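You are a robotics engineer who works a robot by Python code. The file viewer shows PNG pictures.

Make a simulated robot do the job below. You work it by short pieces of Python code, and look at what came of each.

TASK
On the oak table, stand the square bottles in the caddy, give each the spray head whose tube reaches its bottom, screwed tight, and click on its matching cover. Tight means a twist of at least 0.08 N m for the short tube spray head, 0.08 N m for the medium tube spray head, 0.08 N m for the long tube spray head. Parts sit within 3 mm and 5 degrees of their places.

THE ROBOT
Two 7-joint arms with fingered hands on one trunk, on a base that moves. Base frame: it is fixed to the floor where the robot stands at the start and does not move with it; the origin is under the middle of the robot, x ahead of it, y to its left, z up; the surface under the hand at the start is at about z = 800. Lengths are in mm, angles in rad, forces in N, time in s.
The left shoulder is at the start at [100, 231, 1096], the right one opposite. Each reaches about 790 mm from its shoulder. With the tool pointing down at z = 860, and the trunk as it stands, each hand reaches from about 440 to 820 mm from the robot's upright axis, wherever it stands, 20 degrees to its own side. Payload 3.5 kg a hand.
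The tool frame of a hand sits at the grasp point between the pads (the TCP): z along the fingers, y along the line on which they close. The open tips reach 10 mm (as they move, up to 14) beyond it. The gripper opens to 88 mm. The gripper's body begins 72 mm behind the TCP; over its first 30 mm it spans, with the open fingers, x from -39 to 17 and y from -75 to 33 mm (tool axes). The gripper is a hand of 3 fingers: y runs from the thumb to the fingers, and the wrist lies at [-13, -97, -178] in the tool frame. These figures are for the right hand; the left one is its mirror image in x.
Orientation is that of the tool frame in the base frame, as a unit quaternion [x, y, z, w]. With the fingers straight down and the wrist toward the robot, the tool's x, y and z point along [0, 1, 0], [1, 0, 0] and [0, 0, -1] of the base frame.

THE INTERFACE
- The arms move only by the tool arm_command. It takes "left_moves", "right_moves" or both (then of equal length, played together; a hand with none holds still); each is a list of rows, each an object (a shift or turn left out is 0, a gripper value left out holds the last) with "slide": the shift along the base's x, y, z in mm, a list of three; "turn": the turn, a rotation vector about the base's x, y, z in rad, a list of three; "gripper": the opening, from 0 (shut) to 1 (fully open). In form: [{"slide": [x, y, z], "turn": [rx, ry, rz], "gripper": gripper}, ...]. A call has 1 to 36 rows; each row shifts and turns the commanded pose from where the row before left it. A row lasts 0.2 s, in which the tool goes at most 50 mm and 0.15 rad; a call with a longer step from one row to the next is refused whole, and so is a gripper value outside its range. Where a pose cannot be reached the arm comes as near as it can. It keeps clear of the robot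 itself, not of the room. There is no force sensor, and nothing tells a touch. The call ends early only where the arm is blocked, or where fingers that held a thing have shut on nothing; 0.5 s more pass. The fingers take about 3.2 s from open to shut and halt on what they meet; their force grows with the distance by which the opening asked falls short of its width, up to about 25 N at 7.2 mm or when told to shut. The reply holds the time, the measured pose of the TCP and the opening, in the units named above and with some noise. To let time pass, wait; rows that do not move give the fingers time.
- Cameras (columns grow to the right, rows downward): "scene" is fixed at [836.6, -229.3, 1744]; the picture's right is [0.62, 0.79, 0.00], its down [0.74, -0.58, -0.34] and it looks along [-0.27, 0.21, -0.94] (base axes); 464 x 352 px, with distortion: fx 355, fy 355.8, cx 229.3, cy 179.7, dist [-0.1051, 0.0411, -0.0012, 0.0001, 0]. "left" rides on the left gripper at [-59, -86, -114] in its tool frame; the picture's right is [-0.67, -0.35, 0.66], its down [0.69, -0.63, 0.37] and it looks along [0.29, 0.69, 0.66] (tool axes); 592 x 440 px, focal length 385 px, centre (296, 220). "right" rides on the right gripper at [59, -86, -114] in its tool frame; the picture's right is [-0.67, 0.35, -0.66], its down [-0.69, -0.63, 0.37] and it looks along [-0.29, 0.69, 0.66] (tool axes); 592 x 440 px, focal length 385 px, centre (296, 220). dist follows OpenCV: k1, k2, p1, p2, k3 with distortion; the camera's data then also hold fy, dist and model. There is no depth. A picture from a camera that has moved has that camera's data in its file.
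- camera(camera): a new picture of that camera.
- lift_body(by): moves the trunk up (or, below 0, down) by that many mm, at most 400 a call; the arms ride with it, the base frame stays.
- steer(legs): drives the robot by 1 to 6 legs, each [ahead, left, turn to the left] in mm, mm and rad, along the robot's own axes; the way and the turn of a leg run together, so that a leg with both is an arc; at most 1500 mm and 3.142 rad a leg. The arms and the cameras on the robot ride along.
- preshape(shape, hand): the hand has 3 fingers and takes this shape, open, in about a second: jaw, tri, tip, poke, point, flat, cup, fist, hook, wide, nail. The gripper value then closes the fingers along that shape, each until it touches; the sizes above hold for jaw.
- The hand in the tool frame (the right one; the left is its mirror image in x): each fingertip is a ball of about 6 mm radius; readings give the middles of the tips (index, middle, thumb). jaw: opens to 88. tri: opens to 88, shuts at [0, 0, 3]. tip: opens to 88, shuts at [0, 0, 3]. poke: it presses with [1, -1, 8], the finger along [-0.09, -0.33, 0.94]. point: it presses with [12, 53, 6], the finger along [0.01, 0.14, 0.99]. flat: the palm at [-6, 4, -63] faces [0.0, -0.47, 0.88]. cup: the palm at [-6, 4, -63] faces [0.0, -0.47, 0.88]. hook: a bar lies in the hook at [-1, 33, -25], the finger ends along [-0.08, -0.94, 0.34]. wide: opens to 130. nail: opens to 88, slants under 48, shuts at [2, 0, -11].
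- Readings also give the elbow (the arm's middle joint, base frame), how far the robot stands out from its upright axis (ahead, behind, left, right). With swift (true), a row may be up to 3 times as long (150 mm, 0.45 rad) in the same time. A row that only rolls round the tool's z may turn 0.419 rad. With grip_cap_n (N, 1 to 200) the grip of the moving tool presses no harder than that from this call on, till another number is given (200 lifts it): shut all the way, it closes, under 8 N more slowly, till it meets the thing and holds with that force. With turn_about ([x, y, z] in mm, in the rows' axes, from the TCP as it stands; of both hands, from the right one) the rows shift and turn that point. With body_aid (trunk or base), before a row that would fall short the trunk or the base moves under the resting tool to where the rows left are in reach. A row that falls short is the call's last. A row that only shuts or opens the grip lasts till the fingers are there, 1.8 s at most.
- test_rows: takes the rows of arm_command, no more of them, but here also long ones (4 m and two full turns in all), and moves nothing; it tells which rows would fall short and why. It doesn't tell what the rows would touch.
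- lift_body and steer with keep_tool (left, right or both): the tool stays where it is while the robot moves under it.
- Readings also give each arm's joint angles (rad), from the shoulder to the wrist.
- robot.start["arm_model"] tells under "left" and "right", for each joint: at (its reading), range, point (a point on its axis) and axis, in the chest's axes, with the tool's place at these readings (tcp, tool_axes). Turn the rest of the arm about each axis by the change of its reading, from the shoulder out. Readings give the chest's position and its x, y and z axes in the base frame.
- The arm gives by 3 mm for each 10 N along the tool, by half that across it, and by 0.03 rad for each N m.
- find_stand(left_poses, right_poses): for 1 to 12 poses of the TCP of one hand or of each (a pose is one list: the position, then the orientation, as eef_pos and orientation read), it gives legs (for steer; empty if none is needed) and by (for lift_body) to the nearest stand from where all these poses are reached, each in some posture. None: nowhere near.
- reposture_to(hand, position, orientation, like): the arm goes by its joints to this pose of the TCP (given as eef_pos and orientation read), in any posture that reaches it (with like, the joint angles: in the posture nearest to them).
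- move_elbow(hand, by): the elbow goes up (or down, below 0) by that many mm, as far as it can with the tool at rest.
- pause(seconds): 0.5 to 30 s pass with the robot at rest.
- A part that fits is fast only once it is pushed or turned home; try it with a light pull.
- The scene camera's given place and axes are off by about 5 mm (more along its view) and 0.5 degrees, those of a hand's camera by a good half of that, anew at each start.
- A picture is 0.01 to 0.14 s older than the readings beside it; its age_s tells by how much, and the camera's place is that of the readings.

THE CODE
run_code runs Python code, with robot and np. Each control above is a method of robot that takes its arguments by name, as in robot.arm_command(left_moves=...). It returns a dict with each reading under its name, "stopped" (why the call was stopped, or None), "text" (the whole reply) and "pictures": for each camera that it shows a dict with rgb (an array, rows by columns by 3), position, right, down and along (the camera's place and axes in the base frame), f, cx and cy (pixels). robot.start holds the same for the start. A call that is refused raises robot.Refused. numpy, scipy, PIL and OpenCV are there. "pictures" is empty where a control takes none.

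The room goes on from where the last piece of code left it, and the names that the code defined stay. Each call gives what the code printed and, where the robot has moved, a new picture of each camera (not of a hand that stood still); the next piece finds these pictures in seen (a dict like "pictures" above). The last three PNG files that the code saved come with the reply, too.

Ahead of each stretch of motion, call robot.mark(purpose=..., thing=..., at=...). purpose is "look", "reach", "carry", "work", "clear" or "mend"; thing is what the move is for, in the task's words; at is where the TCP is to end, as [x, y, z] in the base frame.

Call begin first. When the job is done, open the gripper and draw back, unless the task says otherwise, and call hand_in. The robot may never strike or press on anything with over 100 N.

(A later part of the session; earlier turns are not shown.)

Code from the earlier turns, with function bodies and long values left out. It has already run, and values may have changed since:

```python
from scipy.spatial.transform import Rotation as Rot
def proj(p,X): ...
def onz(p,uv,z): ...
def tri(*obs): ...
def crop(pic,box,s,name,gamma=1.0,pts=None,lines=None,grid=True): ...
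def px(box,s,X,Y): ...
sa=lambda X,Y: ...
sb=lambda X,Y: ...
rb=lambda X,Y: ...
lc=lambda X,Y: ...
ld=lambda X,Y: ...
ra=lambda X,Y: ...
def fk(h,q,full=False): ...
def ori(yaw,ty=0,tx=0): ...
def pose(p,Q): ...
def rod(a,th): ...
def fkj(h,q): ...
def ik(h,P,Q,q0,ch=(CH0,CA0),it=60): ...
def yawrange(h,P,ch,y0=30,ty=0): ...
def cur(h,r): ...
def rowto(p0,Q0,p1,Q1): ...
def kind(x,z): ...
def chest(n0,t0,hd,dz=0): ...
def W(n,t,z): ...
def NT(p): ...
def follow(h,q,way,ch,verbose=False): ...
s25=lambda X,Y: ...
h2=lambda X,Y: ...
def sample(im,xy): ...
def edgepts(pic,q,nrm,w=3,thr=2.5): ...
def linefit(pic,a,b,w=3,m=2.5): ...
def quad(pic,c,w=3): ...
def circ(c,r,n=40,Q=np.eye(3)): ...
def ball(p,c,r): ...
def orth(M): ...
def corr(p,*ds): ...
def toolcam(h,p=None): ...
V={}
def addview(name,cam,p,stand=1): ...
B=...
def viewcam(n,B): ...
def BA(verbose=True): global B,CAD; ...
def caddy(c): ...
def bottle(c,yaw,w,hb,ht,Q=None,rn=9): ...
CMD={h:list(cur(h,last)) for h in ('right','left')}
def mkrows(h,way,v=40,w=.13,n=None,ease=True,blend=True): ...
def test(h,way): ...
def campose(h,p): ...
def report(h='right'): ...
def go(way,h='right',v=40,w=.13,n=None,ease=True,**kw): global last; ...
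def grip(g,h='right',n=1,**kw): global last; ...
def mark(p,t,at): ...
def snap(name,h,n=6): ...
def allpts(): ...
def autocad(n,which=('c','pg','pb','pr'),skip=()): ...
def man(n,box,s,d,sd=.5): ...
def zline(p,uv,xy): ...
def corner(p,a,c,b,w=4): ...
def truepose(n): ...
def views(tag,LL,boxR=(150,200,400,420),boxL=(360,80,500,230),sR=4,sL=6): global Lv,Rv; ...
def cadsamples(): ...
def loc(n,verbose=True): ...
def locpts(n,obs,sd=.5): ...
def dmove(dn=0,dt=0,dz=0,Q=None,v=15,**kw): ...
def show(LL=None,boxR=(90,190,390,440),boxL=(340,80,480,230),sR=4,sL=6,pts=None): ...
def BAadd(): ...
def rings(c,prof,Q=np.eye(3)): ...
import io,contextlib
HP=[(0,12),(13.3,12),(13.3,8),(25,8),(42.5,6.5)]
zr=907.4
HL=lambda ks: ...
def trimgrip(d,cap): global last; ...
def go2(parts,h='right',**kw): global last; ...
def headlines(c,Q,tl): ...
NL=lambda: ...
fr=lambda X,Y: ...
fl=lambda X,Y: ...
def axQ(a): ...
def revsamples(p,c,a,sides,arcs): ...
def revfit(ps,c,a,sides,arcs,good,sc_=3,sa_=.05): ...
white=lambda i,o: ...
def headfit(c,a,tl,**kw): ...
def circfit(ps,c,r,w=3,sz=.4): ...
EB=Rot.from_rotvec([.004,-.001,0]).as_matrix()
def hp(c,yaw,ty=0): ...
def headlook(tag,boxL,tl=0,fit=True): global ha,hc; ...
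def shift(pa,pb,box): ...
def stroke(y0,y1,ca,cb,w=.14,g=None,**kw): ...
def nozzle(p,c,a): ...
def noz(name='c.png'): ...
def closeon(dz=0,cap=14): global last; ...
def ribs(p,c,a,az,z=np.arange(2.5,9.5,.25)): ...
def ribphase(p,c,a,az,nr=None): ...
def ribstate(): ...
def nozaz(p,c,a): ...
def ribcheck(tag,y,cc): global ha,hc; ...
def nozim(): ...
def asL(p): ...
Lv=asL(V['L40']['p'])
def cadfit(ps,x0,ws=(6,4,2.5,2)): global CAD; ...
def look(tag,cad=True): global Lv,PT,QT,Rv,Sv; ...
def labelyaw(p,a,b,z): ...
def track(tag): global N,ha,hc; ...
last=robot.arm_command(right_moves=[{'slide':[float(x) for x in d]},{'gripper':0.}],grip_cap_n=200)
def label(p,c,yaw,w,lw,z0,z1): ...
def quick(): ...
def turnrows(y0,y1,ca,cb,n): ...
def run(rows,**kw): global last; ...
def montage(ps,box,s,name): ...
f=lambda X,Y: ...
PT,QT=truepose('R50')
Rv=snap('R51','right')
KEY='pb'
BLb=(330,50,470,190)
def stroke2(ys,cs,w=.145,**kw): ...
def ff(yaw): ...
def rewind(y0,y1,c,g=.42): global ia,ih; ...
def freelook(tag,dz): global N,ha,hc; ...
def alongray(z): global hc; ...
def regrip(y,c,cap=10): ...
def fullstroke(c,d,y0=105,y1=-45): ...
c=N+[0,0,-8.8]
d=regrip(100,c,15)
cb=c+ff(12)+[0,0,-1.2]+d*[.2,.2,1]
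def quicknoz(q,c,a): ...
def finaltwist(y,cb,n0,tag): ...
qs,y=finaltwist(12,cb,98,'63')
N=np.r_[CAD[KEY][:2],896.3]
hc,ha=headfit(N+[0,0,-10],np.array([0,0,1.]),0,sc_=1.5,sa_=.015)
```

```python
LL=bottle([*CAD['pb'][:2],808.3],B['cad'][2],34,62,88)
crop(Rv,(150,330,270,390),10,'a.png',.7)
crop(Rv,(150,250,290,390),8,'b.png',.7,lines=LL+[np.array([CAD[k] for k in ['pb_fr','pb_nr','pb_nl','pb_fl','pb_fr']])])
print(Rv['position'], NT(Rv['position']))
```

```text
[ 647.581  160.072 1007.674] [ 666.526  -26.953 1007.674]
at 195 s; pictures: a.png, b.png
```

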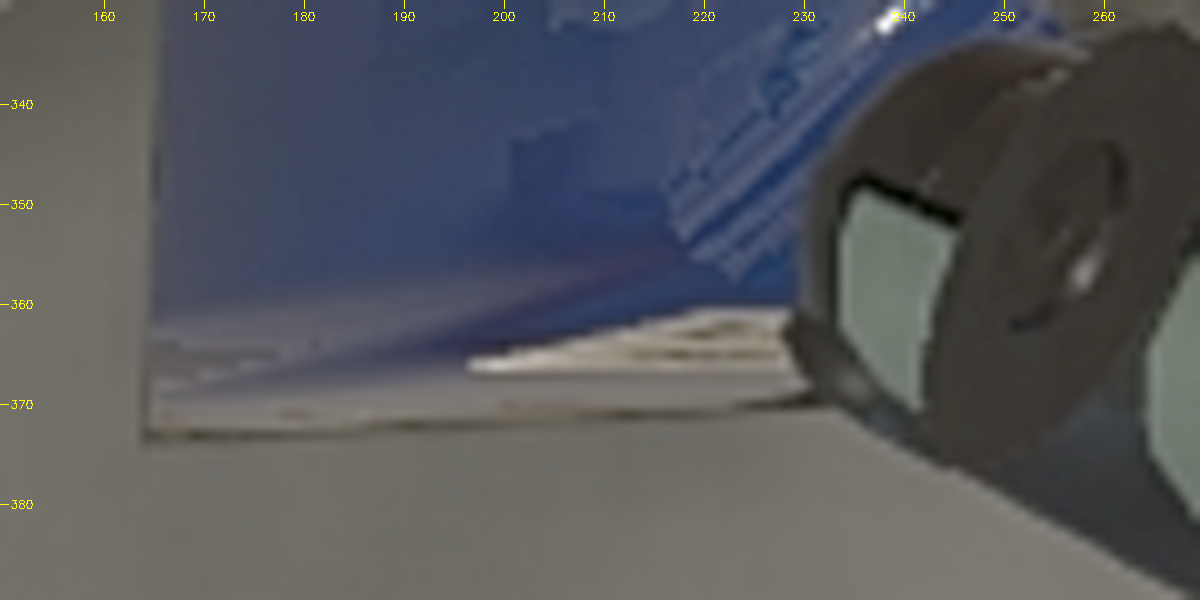

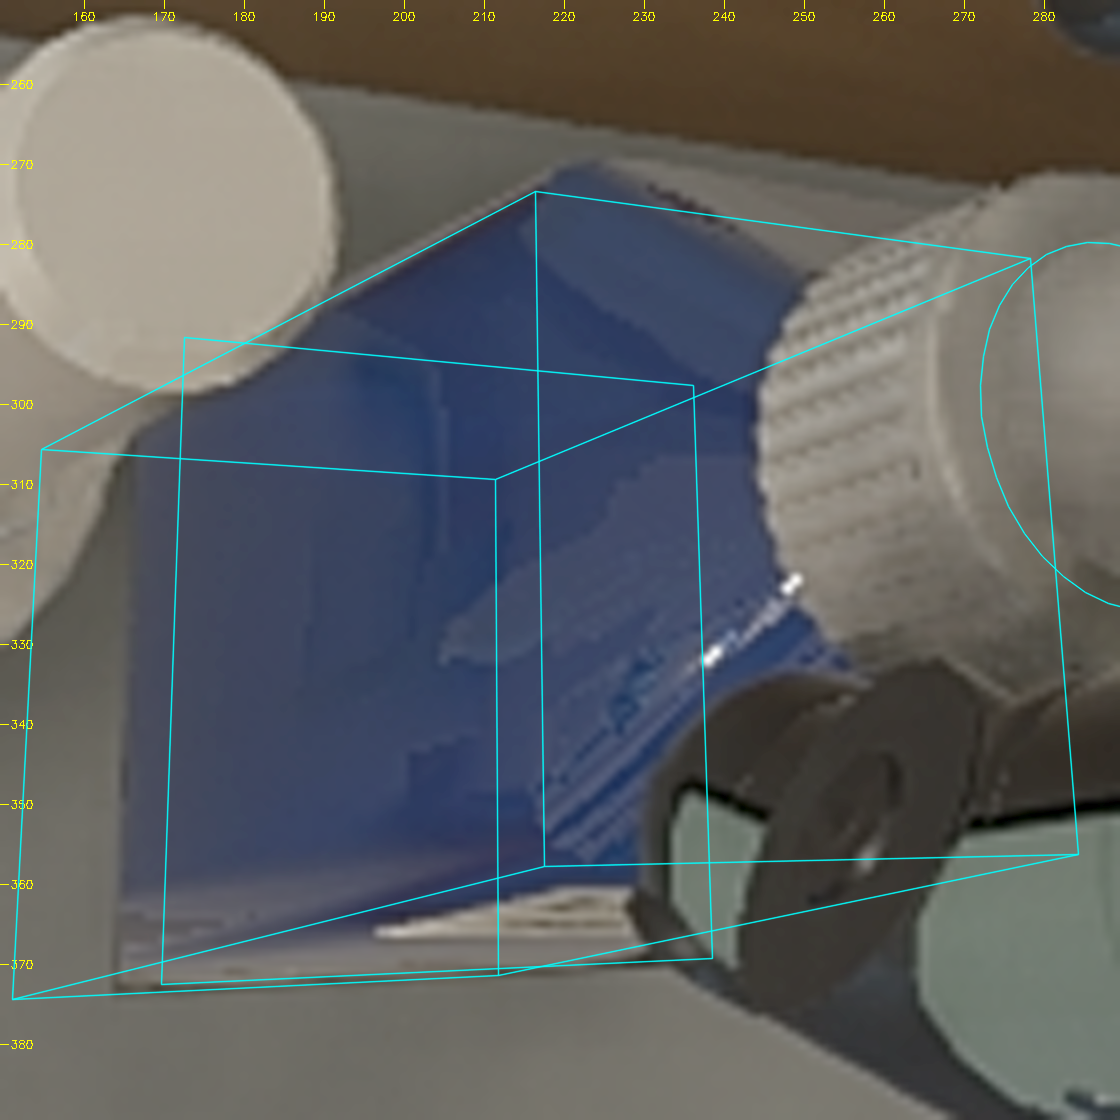

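```python
print(labelyaw(Rv,(200,366.8),(228,366.8),845))
CL=[np.array([CAD[a+'_'+k] for k in ['fr','nr','nl','fl','fr']]) for a in ['c','pr','pb','pg']]
crop(Rv,(0,0,592,440),2,'a.png',.7,lines=CL)
crop(Lv,(360,90,560,280),5,'b.png',.7,lines=CL)
crop(Sv,(240,150,330,240),9,'c.png',.7,lines=CL)
```

```text
-12.934395004999047
at 195 s; pictures: a.png, b.png, c.png
```

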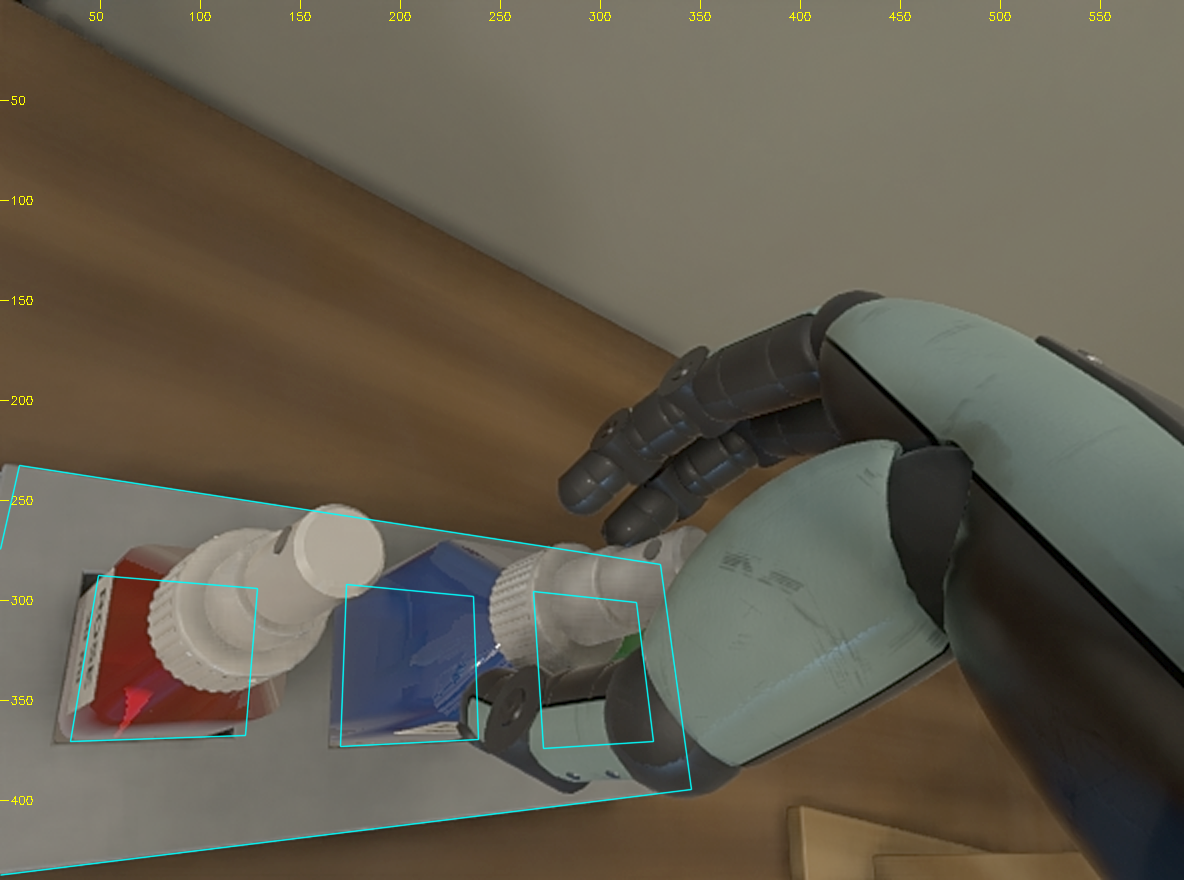

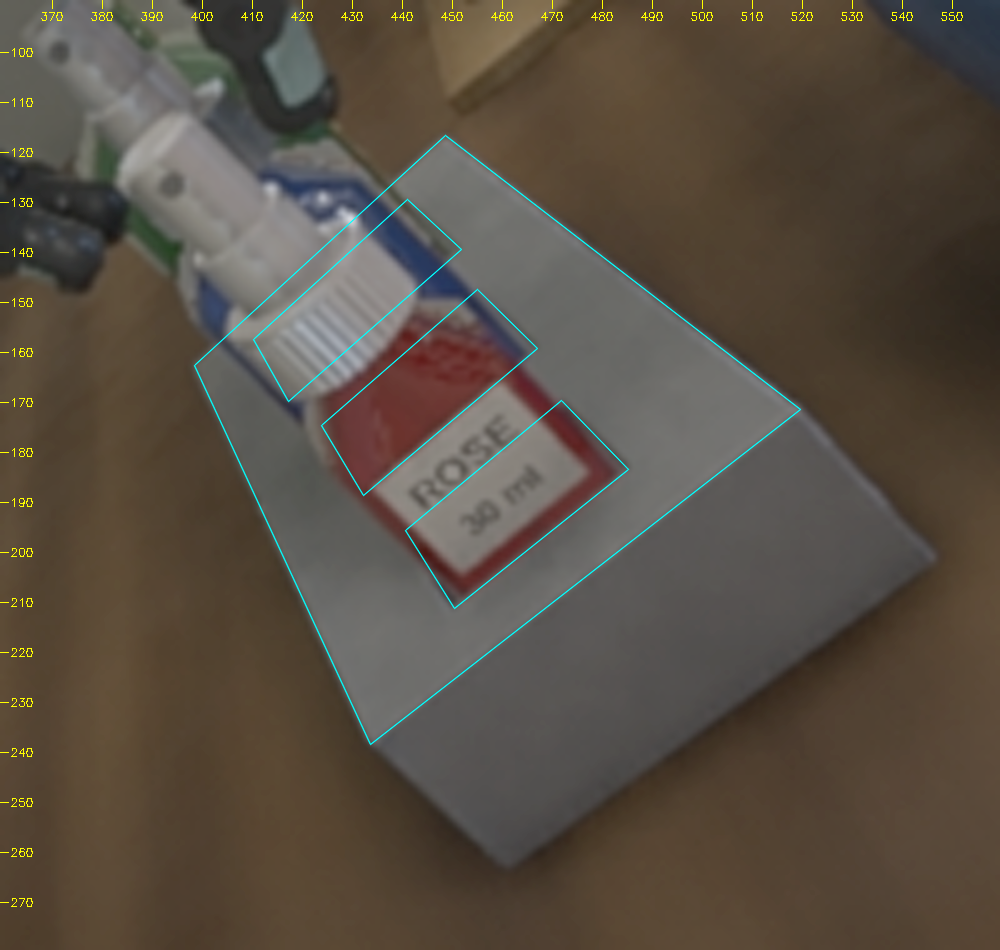

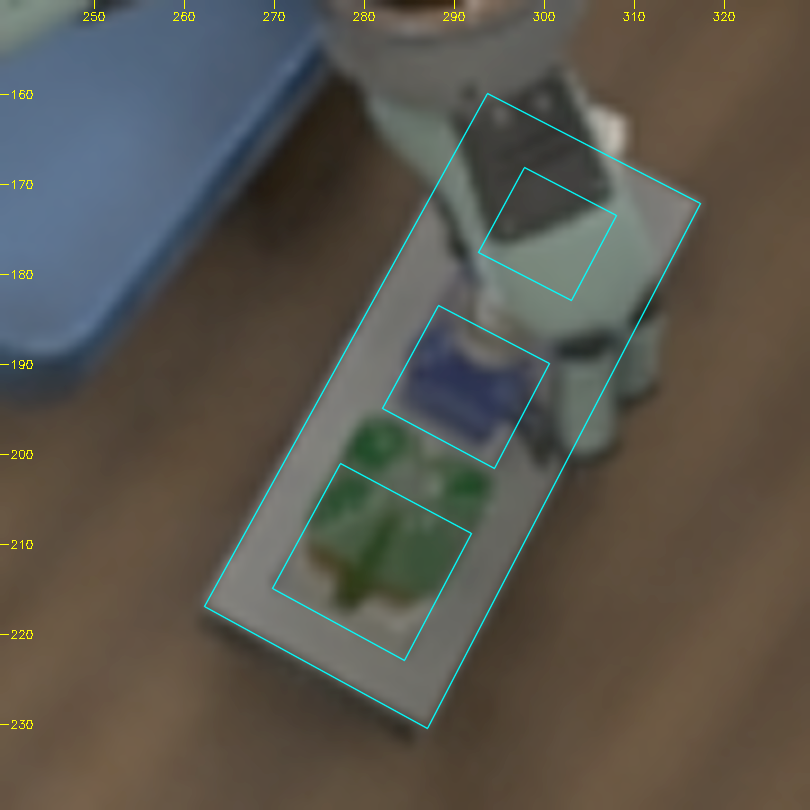

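```python
Rv=locpts('R64',{'pb_nl':(163.8,373.6),'pr_nl':(25.7,371.3),'pr_fl':(40.5,285.3),'c_fl':(1.5,231.3)})
PT,QT=truepose('R64'); print(PT-CMD['right'][0])
hc,ha=headfit(np.r_[CAD['pb'][:2],885.8],np.array([0,0,1.]),0,sc_=1.5,sa_=.01)
print('head-neck',hc-N,'inhand',QT.T@(hc-PT))
def yaw2(p,a,b,z):
    d=onz(p,a,z)-onz(p,b,z); return (np.degrees(np.arctan2(d[1],d[0]))-B['cad'][2]+45)%90-45
print(yaw2(Rv,(197,366.8),(230,366.7),845), yaw2(Rv,(164,373.8),(233,370.3),832))
show(LL=rings(hc,HP),boxR=(150,220,400,420),boxL=(330,50,470,190),sR=4,sL=6)
```

```text
locpts R64 [ 1.3 -0.1  0.3 -0.8 -0.5  1. ] [ 0.4 -0.4  0.1 -0.3  0.5  1.3 -0.7 -0.6]
[ 2.606 -0.401  1.475]
revfit [73, 67] med 0.28 c [715.3   78.33 884.62] tilt deg [-0.27 -0.33]
head-neck [  0.288  -0.4   -11.68 ] inhand [-2.41  -1.564 11.247]
-1.6717109414933589 0.17869262734353697
at 195 s; pictures: a.png, b.png
```

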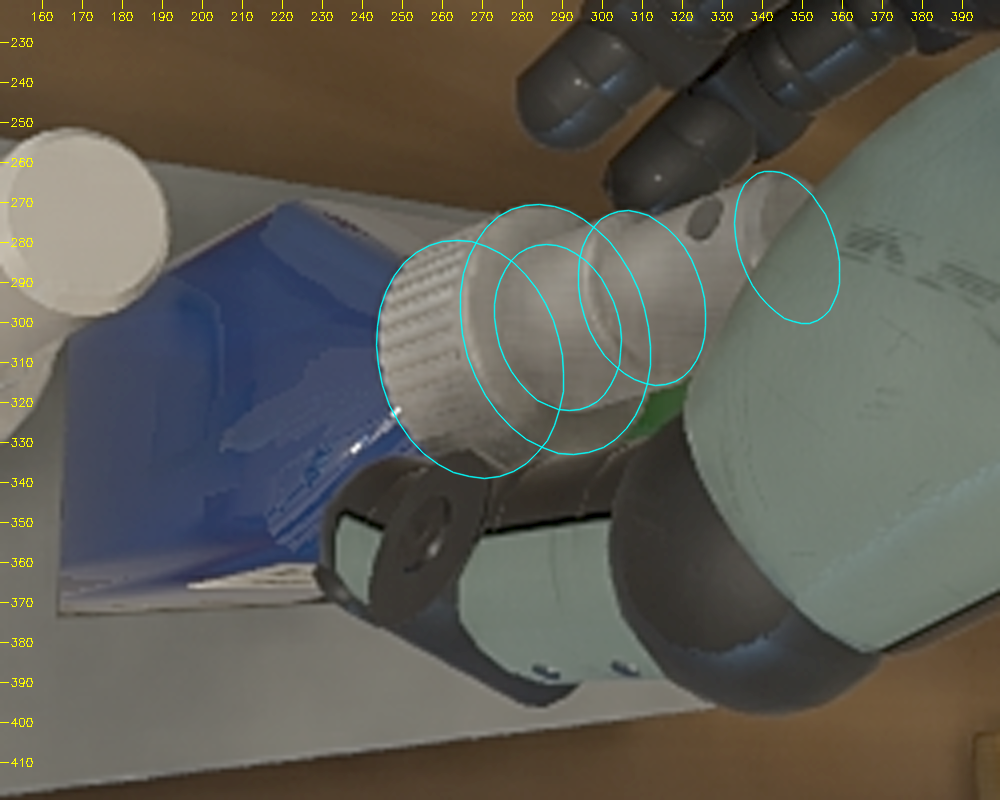

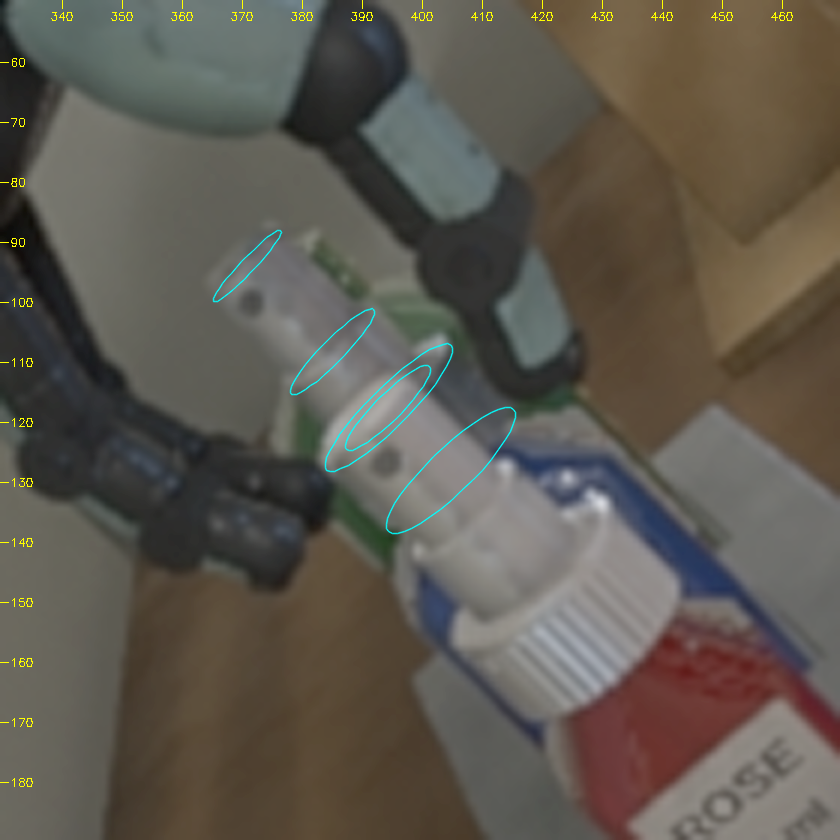

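```python
alongray(885.7)
inh=QT.T@(hc-PT); d=QT@(inh-[0.2,-.3,inh[2]])*.9; print(d)
ih=np.array([0.,-.3,10.]); P0=CMD['right'][0]+d; cb=P0+ori(-13)@ih
print(hp(cb,-13)[0]-CMD['right'][0], test('right',[hp(cb,-13),hp(cb,-37)]))
mark('work','medium tube spray head',P0)
run(turnrows(-13,-13,cb,cb,1)+[{'gripper':.15}],grip_cap_n=15)
q0=quick()
assert 15<last['right_gripper_width']<24
run(turnrows(-13,-36,cb,cb,4)); q1=quick()
run(turnrows(-36,-24,cb,cb,2)+[{'gripper':.46}]); q2=quick()
print([quicknoz(q,hc,ha) for q in (q0,q1,q2)])
montage([q['left'] for q in (q0,q1,q2)],BLb,3,'a.png'); montage([q['right'] for q in (q0,q1,q2)],(140,220,380,440),2,'b.png')
```

```text
at set height: head-neck [ -0.3   0.3 -10.6] inhand [-1.9 -2.3 10.2]
[-2.162 -1.41   0.007]
[-2.162 -1.41   0.007] every row is in reach
right stop None t 196.7 P [714.9  80.7 896.7] dP [2.3 1.3 2.3] dR [3. 1. 2.] w 19.5 tips [[4.5, 15.2, 3.0], [-9.9, 14.8, 3.1], [0.4, -13.6, 2.1]]
  q [1.634, 0.899, -1.286, 1.623, 1.527, -1.85, 2.189] elbow [ 448. -322. 1093.] chest [103.8, 82.5, 1078.9]
right stop None t 198.0 P [714.7  80.8 895.5] dP [2.2 1.5 1.1] dR [-1.  1.  0.] w 18.5 tips [[5.8, 14.4, 2.9], [-10.2, 15.6, 3.7], [-5.0, -12.8, 1.0]]
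  q [1.74, 0.785, -1.403, 1.468, 1.773, -2.101, 2.656] elbow [ 462. -283. 1109.] chest [104.6, 82.9, 1078.9]
right stop None t 199.8 P [714.6  79.3 896.6] dP [ 2.  -0.   2.2] dR [-6. -0.  1.] w 39.8 tips [[6.1, 25.7, 3.8], [-8.7, 25.9, 3.4], [-0.9, -26.8, 2.2]]
  q [1.684, 0.845, -1.339, 1.559, 1.635, -1.984, 2.421] elbow [ 455. -304. 1102.] chest [104.3, 82.4, 1078.9]
[(66, 0.81), (90, 0.87), (84, 0.88)]
at 200 s; pictures: scene, right, a.png, b.png
```

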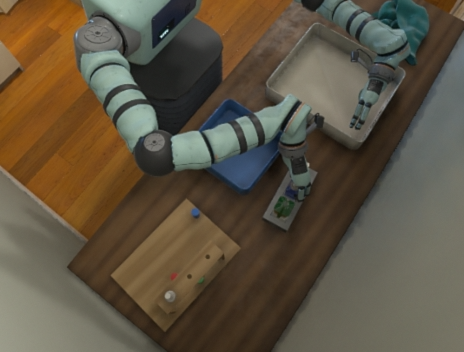

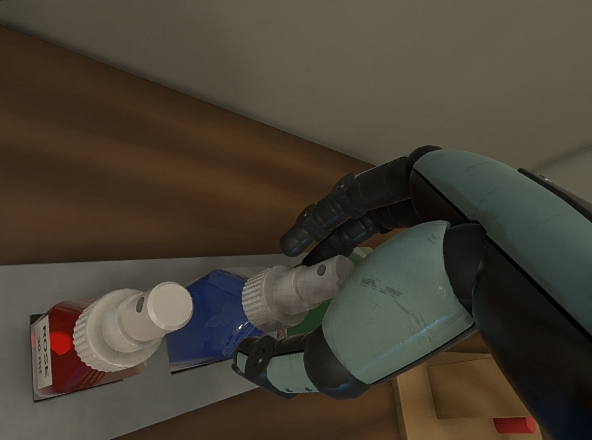

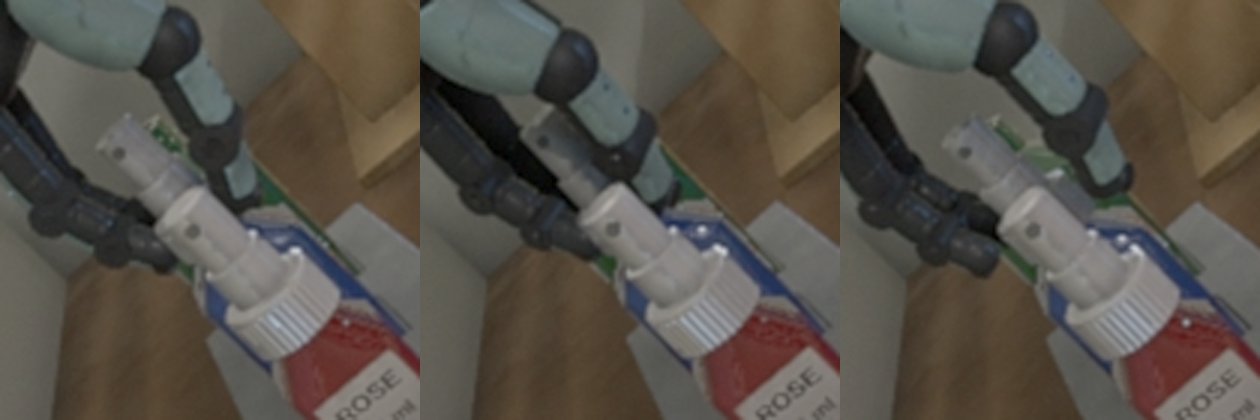

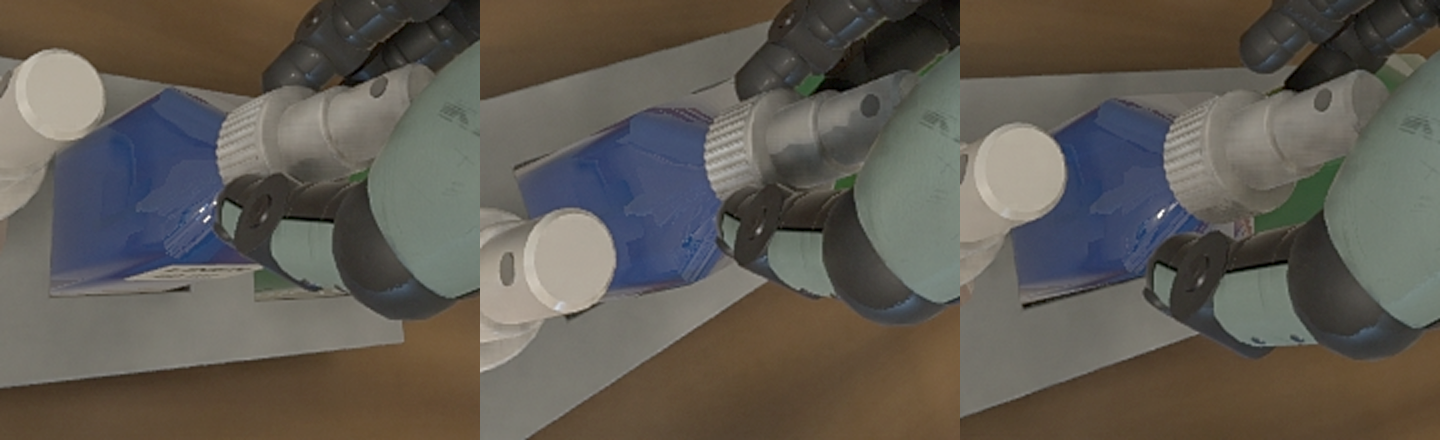

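```python
track('65')
CL=[np.array([CAD[a+'_'+k] for k in ['fr','nr','nl','fl','fr']]) for a in ['c','pr','pb','pg']]
crop(Rv,(150,250,290,390),8,'a.png',.7)
H3=np.r_[B['h3'][:2],918.3]; Qg=ori(30); Pg=H3-Qg@np.array([-.5,-.3,0])
P=CMD['right'][0]
way=[(P+[0,0,60],ori(-24),.46),(P+[0,-25,85],ori(-15),.46),(Pg+[0,40,72],ori(26),.46),(Pg+[0,0,55],Qg,.46)]
print(test('right',way+[(Pg,Qg)]))
print([ (k,V[k]['cmd'][0], truepose(k)[0]-V[k]['cmd'][0]) for k in ['R23','R50'] if k in V and 'cmd' in V[k]])
```

```text
65 nozzle [(84, 0.9), (80, 0.87)] head-neck [-0.4  1.  -9.2] [ 0.6 -1.3] inhand [ 0.4 -0.5 10.5] true-cmd [ 2.3 -0.1  3.3] caddy [ -7.4 -12.    5.2]
every row is in reach
[('R23', array([ 730.626, -259.178,  918.8  ]), array([-1.566,  0.874, -1.83 ])), ('R50', array([ 719.63 , -199.323,  973.3  ]), array([-1.844,  0.002, -2.363]))]
at 200 s; pictures: scene, a.png
```

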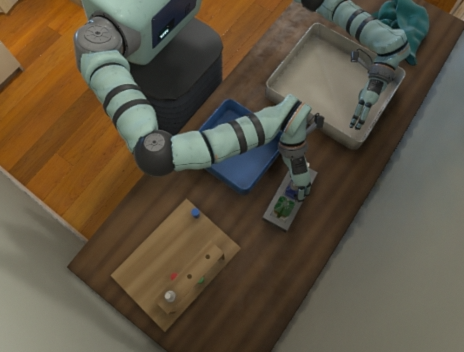

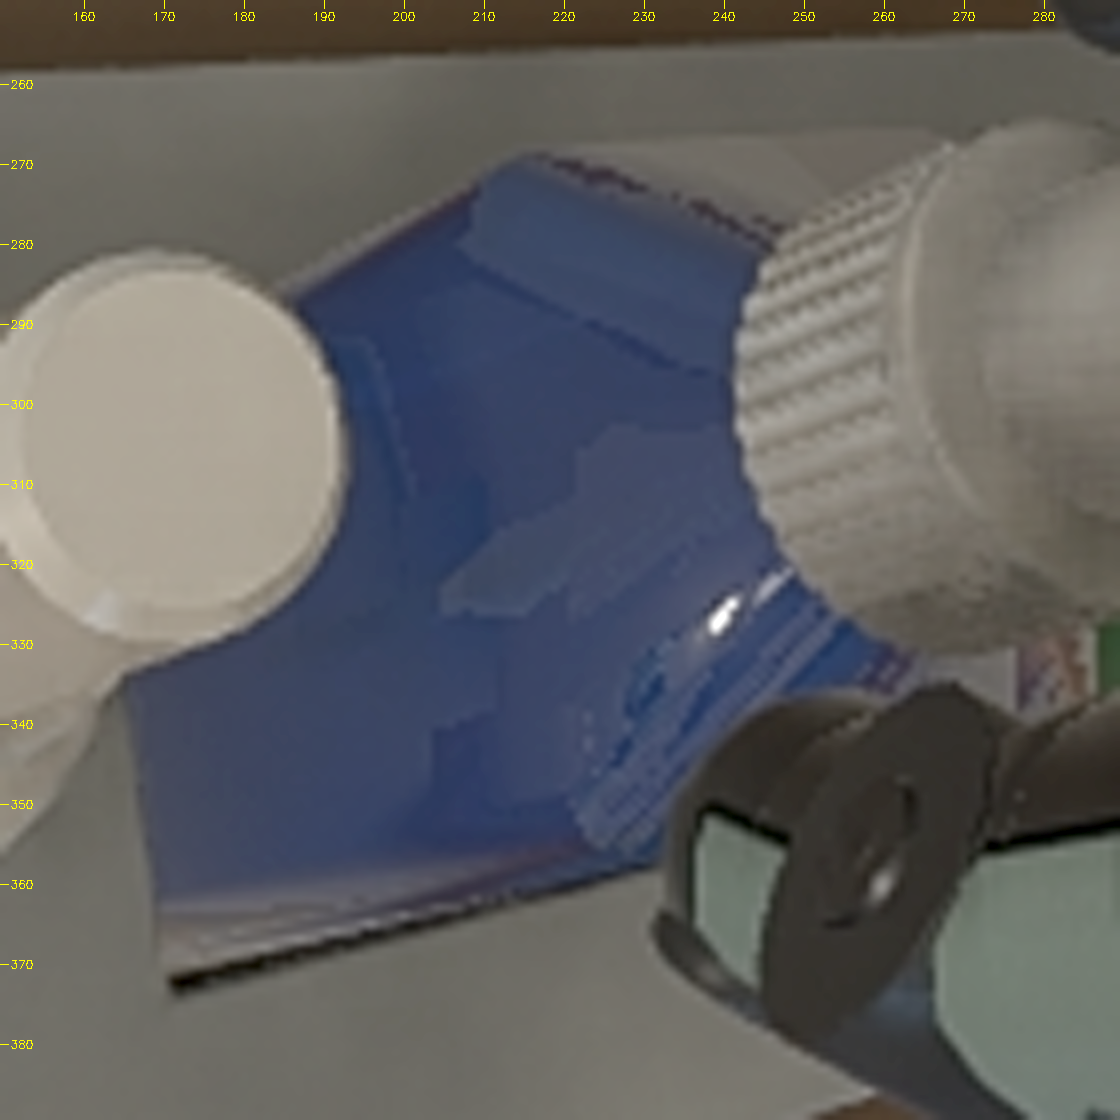

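```python
print(yaw2(Rv,(222,268.2),(256,265.6),871), yaw2(Rv,(171,371.2),(205,363.2),820))
Pg=H3-Qg@np.array([-.5,-.3,0])+[1,0,0]
mark('reach','long tube spray head',Pg)
go([(P+[0,0,58],ori(-24),.46),(P+[0,-25,85],ori(-17),.46),(Pg+[0,40,72],ori(26),.46),(Pg+[0,0,55],Qg,.46)])
Rv=snap('R66','right')
pts={k:B[k] for k in ['rack_fl','rack_nl','rack_nr','rack_fr','h3','redcov','greencov','board_nr']}
print({k:proj(Rv,[v])[0].round(1) for k,v in pts.items()})
crop(Rv,(0,100,400,440),3,'a.png',.7,lines=HL(['h3'])+[np.array([B[k] for k in ['rack_fl','rack_nl','rack_nr','rack_fr','rack_fl']])])
```

```text
0.3776838983097548 -1.399692707332008
right stop None t 203.6 P [ 740.  -316.8  974. ] dP [-0.1  1.1  0.7] dR [ 2. -1. -2.] w 40.3 tips [[6.1, 25.7, 3.8], [-8.7, 25.9, 3.4], [0.3, -27.7, 1.8]]
  q [1.058, 1.74, -0.812, 1.262, 2.368, -1.196, -0.133] elbow [ 245. -477. 1138.] chest [104.1, 81.0, 1078.0]
{'rack_fl': array([84.5, 63.6]), 'rack_nl': array([-9.7, 67.5]), 'rack_nr': array([196.8, 416.2]), 'rack_fr': array([257.6, 358.3]), 'h3': array([246.1, 312.5]), 'redcov': array([ 57.5, 337.7]), 'greencov': array([103.6, 243.6]), 'board_nr': array([-180. ,  840.9])}
at 204 s; pictures: scene, right, a.png
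```

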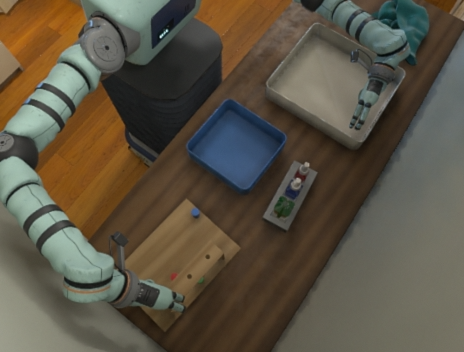

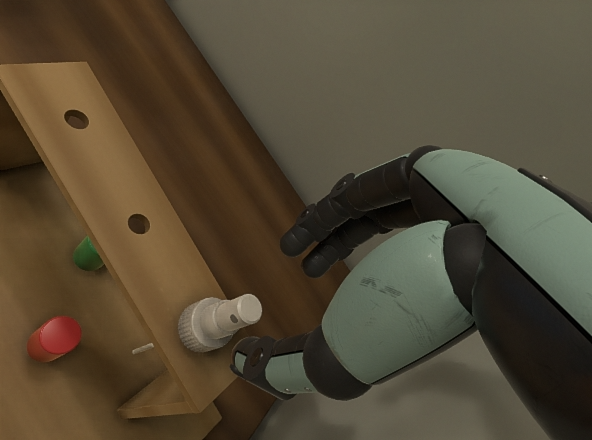

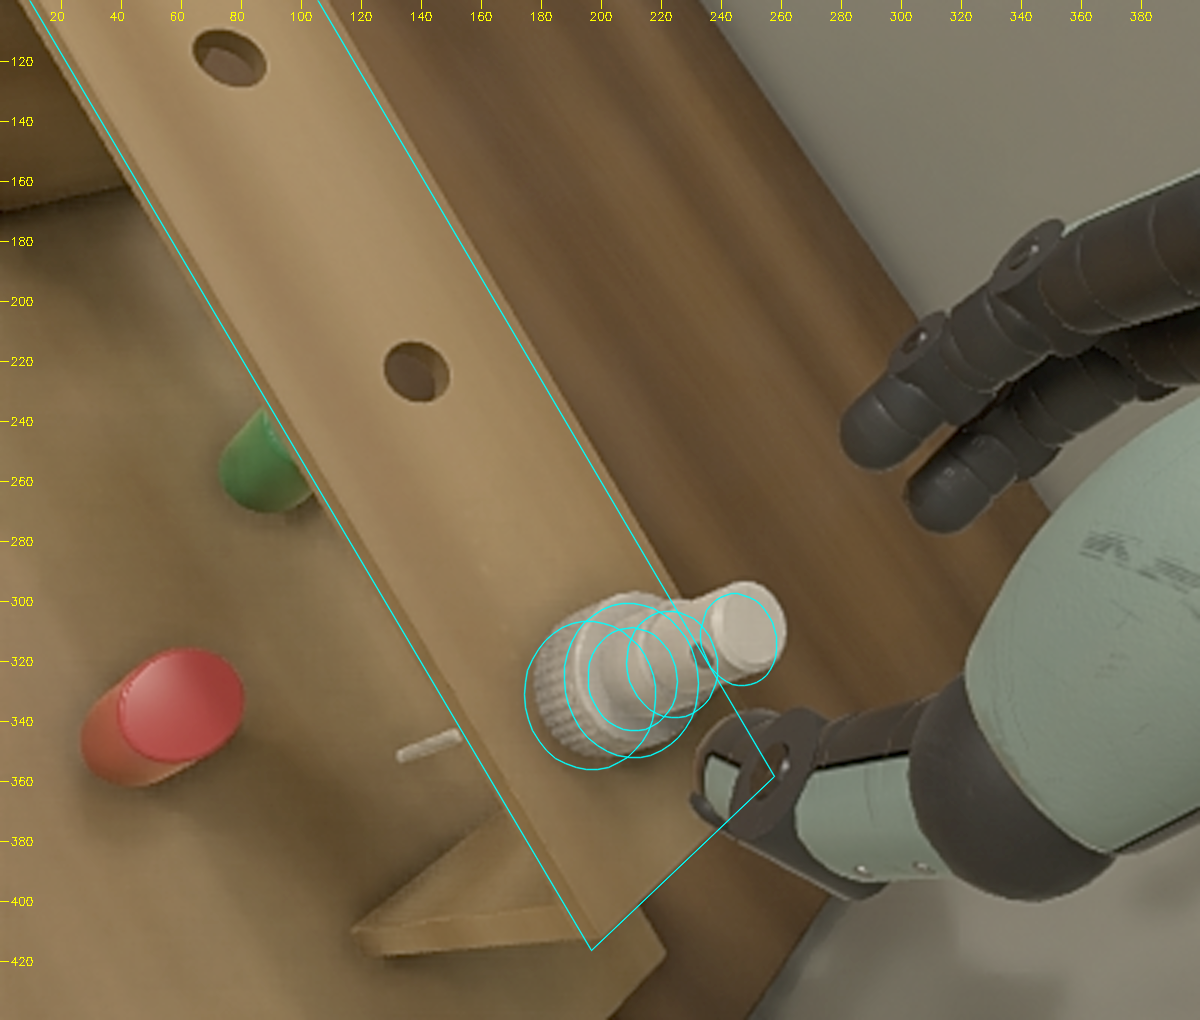

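```python
B['hole1']=np.r_[B['h1'][:2],zr]; B['hole2']=np.r_[B['h2'][:2],zr]
Rv=locpts('R66',{'h3':(248.8,309),'hole1':(76,118.8),'hole2':(138.3,223.3),'rack_nr':(199.5,412.3),'rack_fl':(87,61.8),'redcov':(60.2,334.4)})
PT,QT=truepose('R66'); e=PT-CMD['right'][0]; print(e)
hc,ha=revfit([Rv],np.r_[B['h3'][:2],zr],np.array([0,0,1.]),[(1,12,12),(15,24,8),(27,41,6.5)],[(0,11.8,1),(42.3,6.2,-1)],white,sc_=1,sa_=.01)
alongray(zr); print(hc, nozaz(Rv,hc,ha))
```

```text
locpts R66 [-0.9  1.5 -0.4  0.7  0.9  0.1] [-0.2 -0.4  0.1  0.5  0.3  1.1 -0.2 -0.1 -0.1 -0.9 -0.1  0.1]
[-1.095 -0.419 -0.015]
revfit [105] med 0.13 c [ 738.78 -318.41  908.5 ] tilt deg [ 0.5  -0.03]
  at set height: head-neck [  24.4 -397.2   11.1] inhand [-0.4  0.2 65.9]
[ 739.417 -318.467  907.4  ] (191, 0.91)
at 204 s; pictures: none, as the robot has not moved
```

```python
Pg=np.r_[hc[:2],917.7]-Qg@np.array([-.3,-.3,0])-e*[1,1,0]
go([(Pg,Qg)],v=25)
grip(.15,grip_cap_n=10)
Rv=snap('R67','right')
crop(Rv,(100,180,420,440),3,'a.png',.7,lines=HL(['h3']))
```

```text
right stop None t 204.8 P [ 741.9 -317.3  916.6] dP [ 1.3  0.3 -1.1] dR [ 3. -2. -2.] w 40.3 tips [[6.1, 25.7, 3.8], [-8.7, 25.9, 3.4], [0.3, -27.7, 1.8]]
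  q [0.939, 1.705, -0.826, 1.285, 2.342, -1.031, -0.223] elbow [ 252. -479. 1121.] chest [104.2, 80.9, 1078.0]
right stop None t 206.1 P [ 741.5 -317.7  916.9] dP [ 0.9 -0.1 -0.8] dR [ 2. -1. -2.] w 23.4 tips [[5.2, 16.2, 2.6], [-8.6, 14.9, 2.2], [-0.2, -15.4, 1.1]]
  q [0.939, 1.705, -0.826, 1.283, 2.342, -1.033, -0.222] elbow [ 252. -479. 1121.] chest [103.9, 80.8, 1078.0]
at 206 s; pictures: scene, right, a.png
```

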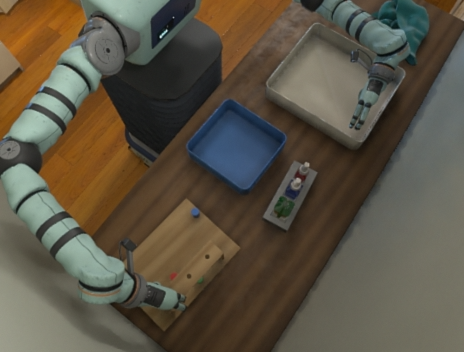

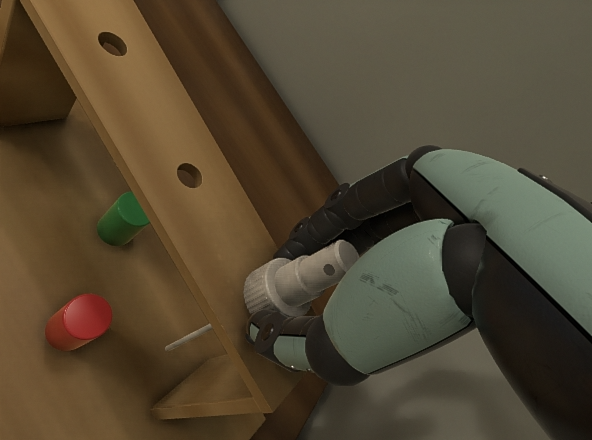

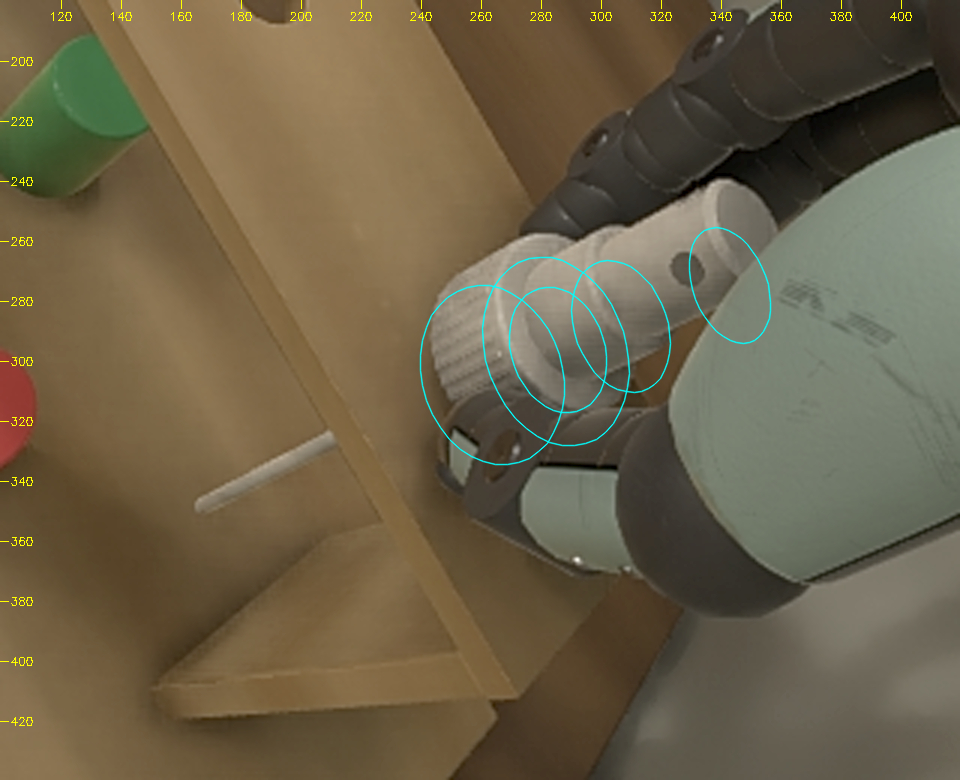

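```python
r=robot.camera(camera='right'); print({k:v for k,v in r.items() if k not in('pictures','text') and 'right' in k})
last=r
Rv=snap('R67','right')
Rv=locpts('R67',{'hole1':(112.3,43.3),'hole2':(189.3,175.2),'rack_nr':(272.5,411.7),'redcov':(87.5,316)})
PT,QT=truepose('R67'); print(PT,PT-CMD['right'][0])
hc,ha=revfit([Rv],np.r_[B['h3'][:2],zr+.8]+QT@[0,1.5,0],QT@np.array([0,.07,-1.]),[(1,12,12),(15,24,8),(27,41,6.5),(-83,-45,1.6)],[(0,11.8,1),(42.3,6.2,-1)],white,sc_=1,sa_=.05)
print(QT.T@(hc-PT),np.degrees(QT.T@ha))
crop(Rv,(100,180,420,440),3,'a.png',.7,lines=headlines(hc,axQ(ha),86))
```

```text
{}
locpts R67 [-0.3 -0.3  0.6 -0.8  0.3  0.9] [-0.5 -0.1  0.4  0.5  0.  -0.3  0.1 -0.1]
[ 741.323 -317.534  916.877] [ 0.702  0.104 -0.823]
revfit [116] med 0.11 c [ 739.78 -316.03  909.48] tilt deg [5.04 3.68]
[ 2.069 -0.599  7.394] [  0.704   6.248 -56.95 ]
at 206 s; pictures: a.png
```

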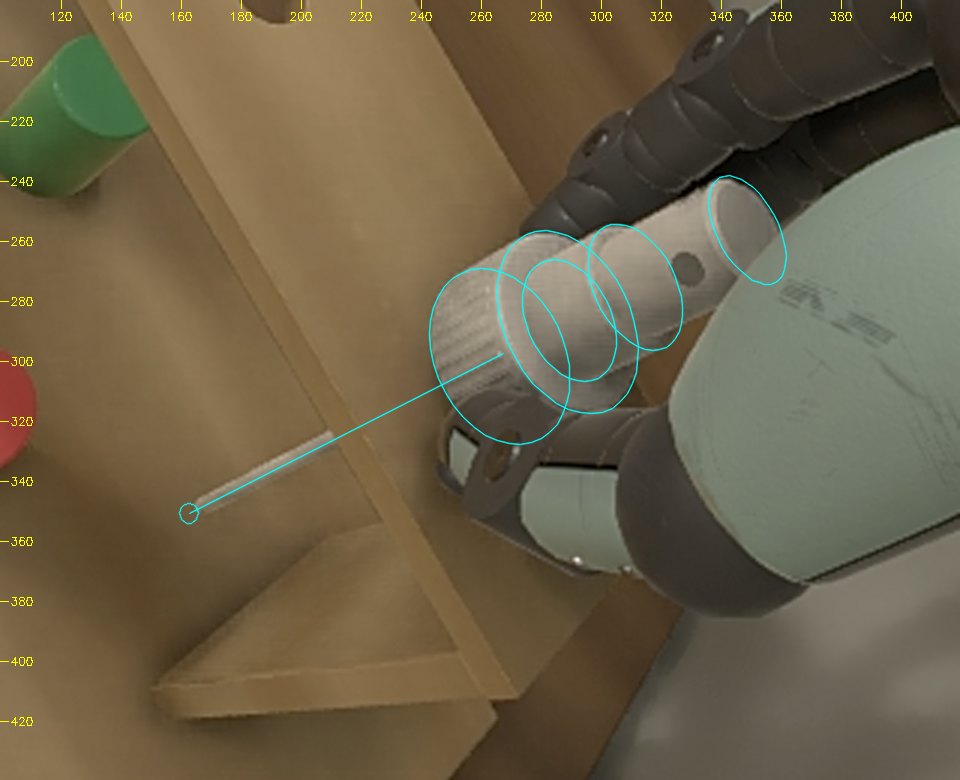

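```python
d=Qg@np.array([0,-1.8,0])+[0,0,1.5]
CMD['right'][0]=CMD['right'][0]+d
run([{'slide':d.tolist(),'gripper':.33},{'gripper':.33},{'gripper':.15}],grip_cap_n=10)
Rv=snap('R68','right')
PT,QT=truepose('R68')
hc,ha=revfit([Rv],PT+QT@[0,-.3,10],QT@np.array([0,0.02,-1.]),[(1,12,12),(15,24,8),(27,41,6.5),(-80,-45,1.6)],[(0,11.8,1),(42.3,6.2,-1)],white,sc_=1,sa_=.05)
print(QT.T@(hc-PT),np.degrees(QT.T@ha))
crop(Rv,(100,180,420,440),3,'a.png',.7,lines=headlines(hc,axQ(ha),86))
```

```text
right stop None t 207.8 P [ 739.8 -318.4  918.5] dP [ 0.7  0.1 -0.7] dR [ 2. -1. -2.] w 20.2 tips [[5.2, 16.2, 2.6], [-9.0, 14.2, 2.1], [0.2, -14.3, 2.9]]
  q [0.937, 1.71, -0.824, 1.288, 2.346, -1.033, -0.222] elbow [ 248. -477. 1121.] chest [104.0, 80.9, 1078.0]
revfit [114] med 0.11 c [ 739.27 -316.61  909.86] tilt deg [3.56 1.57]
[1.782 0.213 9.66 ] [ -0.353   3.847 -57.165]
at 208 s; pictures: scene, right, a.png
```

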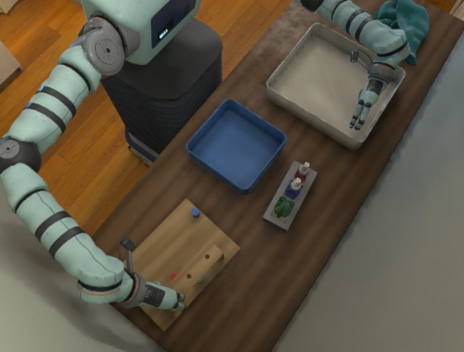

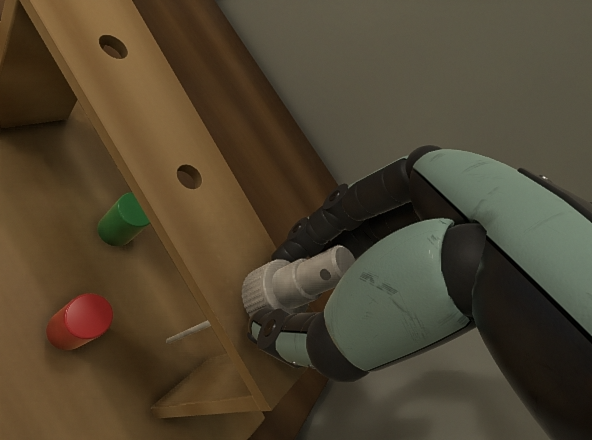

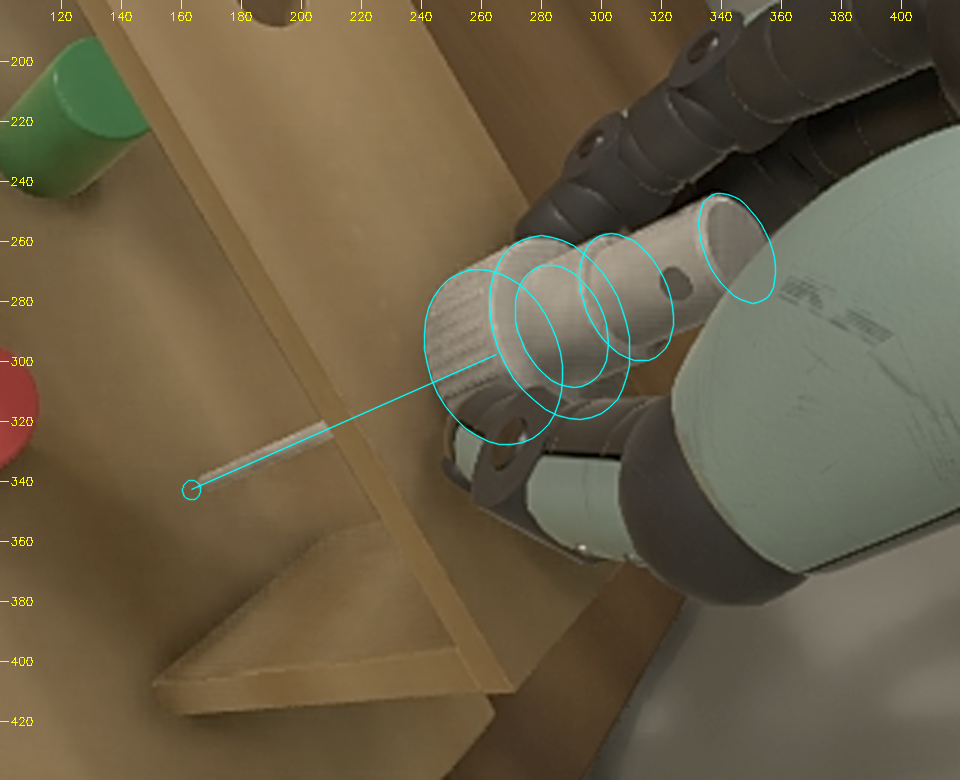

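```python
KEY='pg'; N=np.r_[CAD['pg'][:2],912.3]; TL=85.
ih=np.array([1.3,.6,10.2]); ia=QT.T@ha
c0=CMD['right'][0]+CMD['right'][1]@ih
c1=np.r_[B['h3'][:2]+[-.5,-.3],c0[2]]
print(c0,c1,np.degrees(Rot.from_matrix(EB).as_rotvec()))
cA=N+[0,0,TL+12]+ff(60)
w1=[hp(c1+[0,0,20],30),hp(c1+[0,0,100],30)]
w2=[hp(c1+[0,25,118],32),hp(cA+[0,-40,18],56),hp(cA,60)]
print(test('right',w1+w2+[hp(N+[0,0,45],80),hp(N+[0,0,-8],105),hp(N+[0,0,-8],30),hp(N+[0,0,-8],-45)]))
mark('carry','long tube spray head',N+[0,0,5])
go2([(w1,25),(w2,40)])
look('69')
hc,ha=headfit(PT+QT@ih,QT@ia,TL,sc_=2,sa_=.05)
print('head-neck',hc-N,'inhand',QT.T@(hc-PT),np.degrees(QT.T@ha))
nk=circfit([Rv],N,9); print(nk, nk[:3]-N)
show(LL=headlines(hc,axQ(ha),TL)+[circ(nk[:3],nk[3])],boxR=(60,190,400,440),boxL=(260,0,460,160),sR=3,sL=5)
```

```text
[ 738.932 -317.112  909.   ] [ 738.573 -318.801  909.   ] [ 0.229 -0.057  0.   ]
every row is in reach
right stop None t 212.4 P [ 740.1   19.4 1017. ] dP [ 2.5 -1.7 -1.2] dR [ 6.  2. -1.] w 18.1 tips [[5.2, 15.1, 2.2], [-9.7, 12.6, 3.3], [0.4, -14.7, 2.1]]
  q [1.518, 1.182, -0.866, 1.422, 2.094, -1.381, 0.192] elbow [ 397. -395. 1109.] chest [104.2, 81.0, 1079.5]
left drift (array([-0.18,  0.31]), 0.971)
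cadfit [-0.43  0.23 -0.05] [254, 188] 0.15
caddy moved in all [ -7.8 -11.8   5.1]
loc R69 187 med 0.18 [ 0.6  0.3 -0.8  0.5 -1.2  0.5]
true [ 739.422   19.19  1017.687] true-cmd [ 1.82  -1.894 -0.557] [ 6. -1. -1.]
revfit [199, 174] med 0.16 c [ 739.21   21.08 1006.36] tilt deg [-1.52 -1.96]
head-neck [ 1.599 -1.061 94.056] inhand [ 1.191  0.747 11.403] [  0.03    1.476 -57.277]
[737.377  22.22  912.301   9.203] [-0.232  0.08   0.001]
at 212 s; pictures: scene, right, a.png, b.png
```

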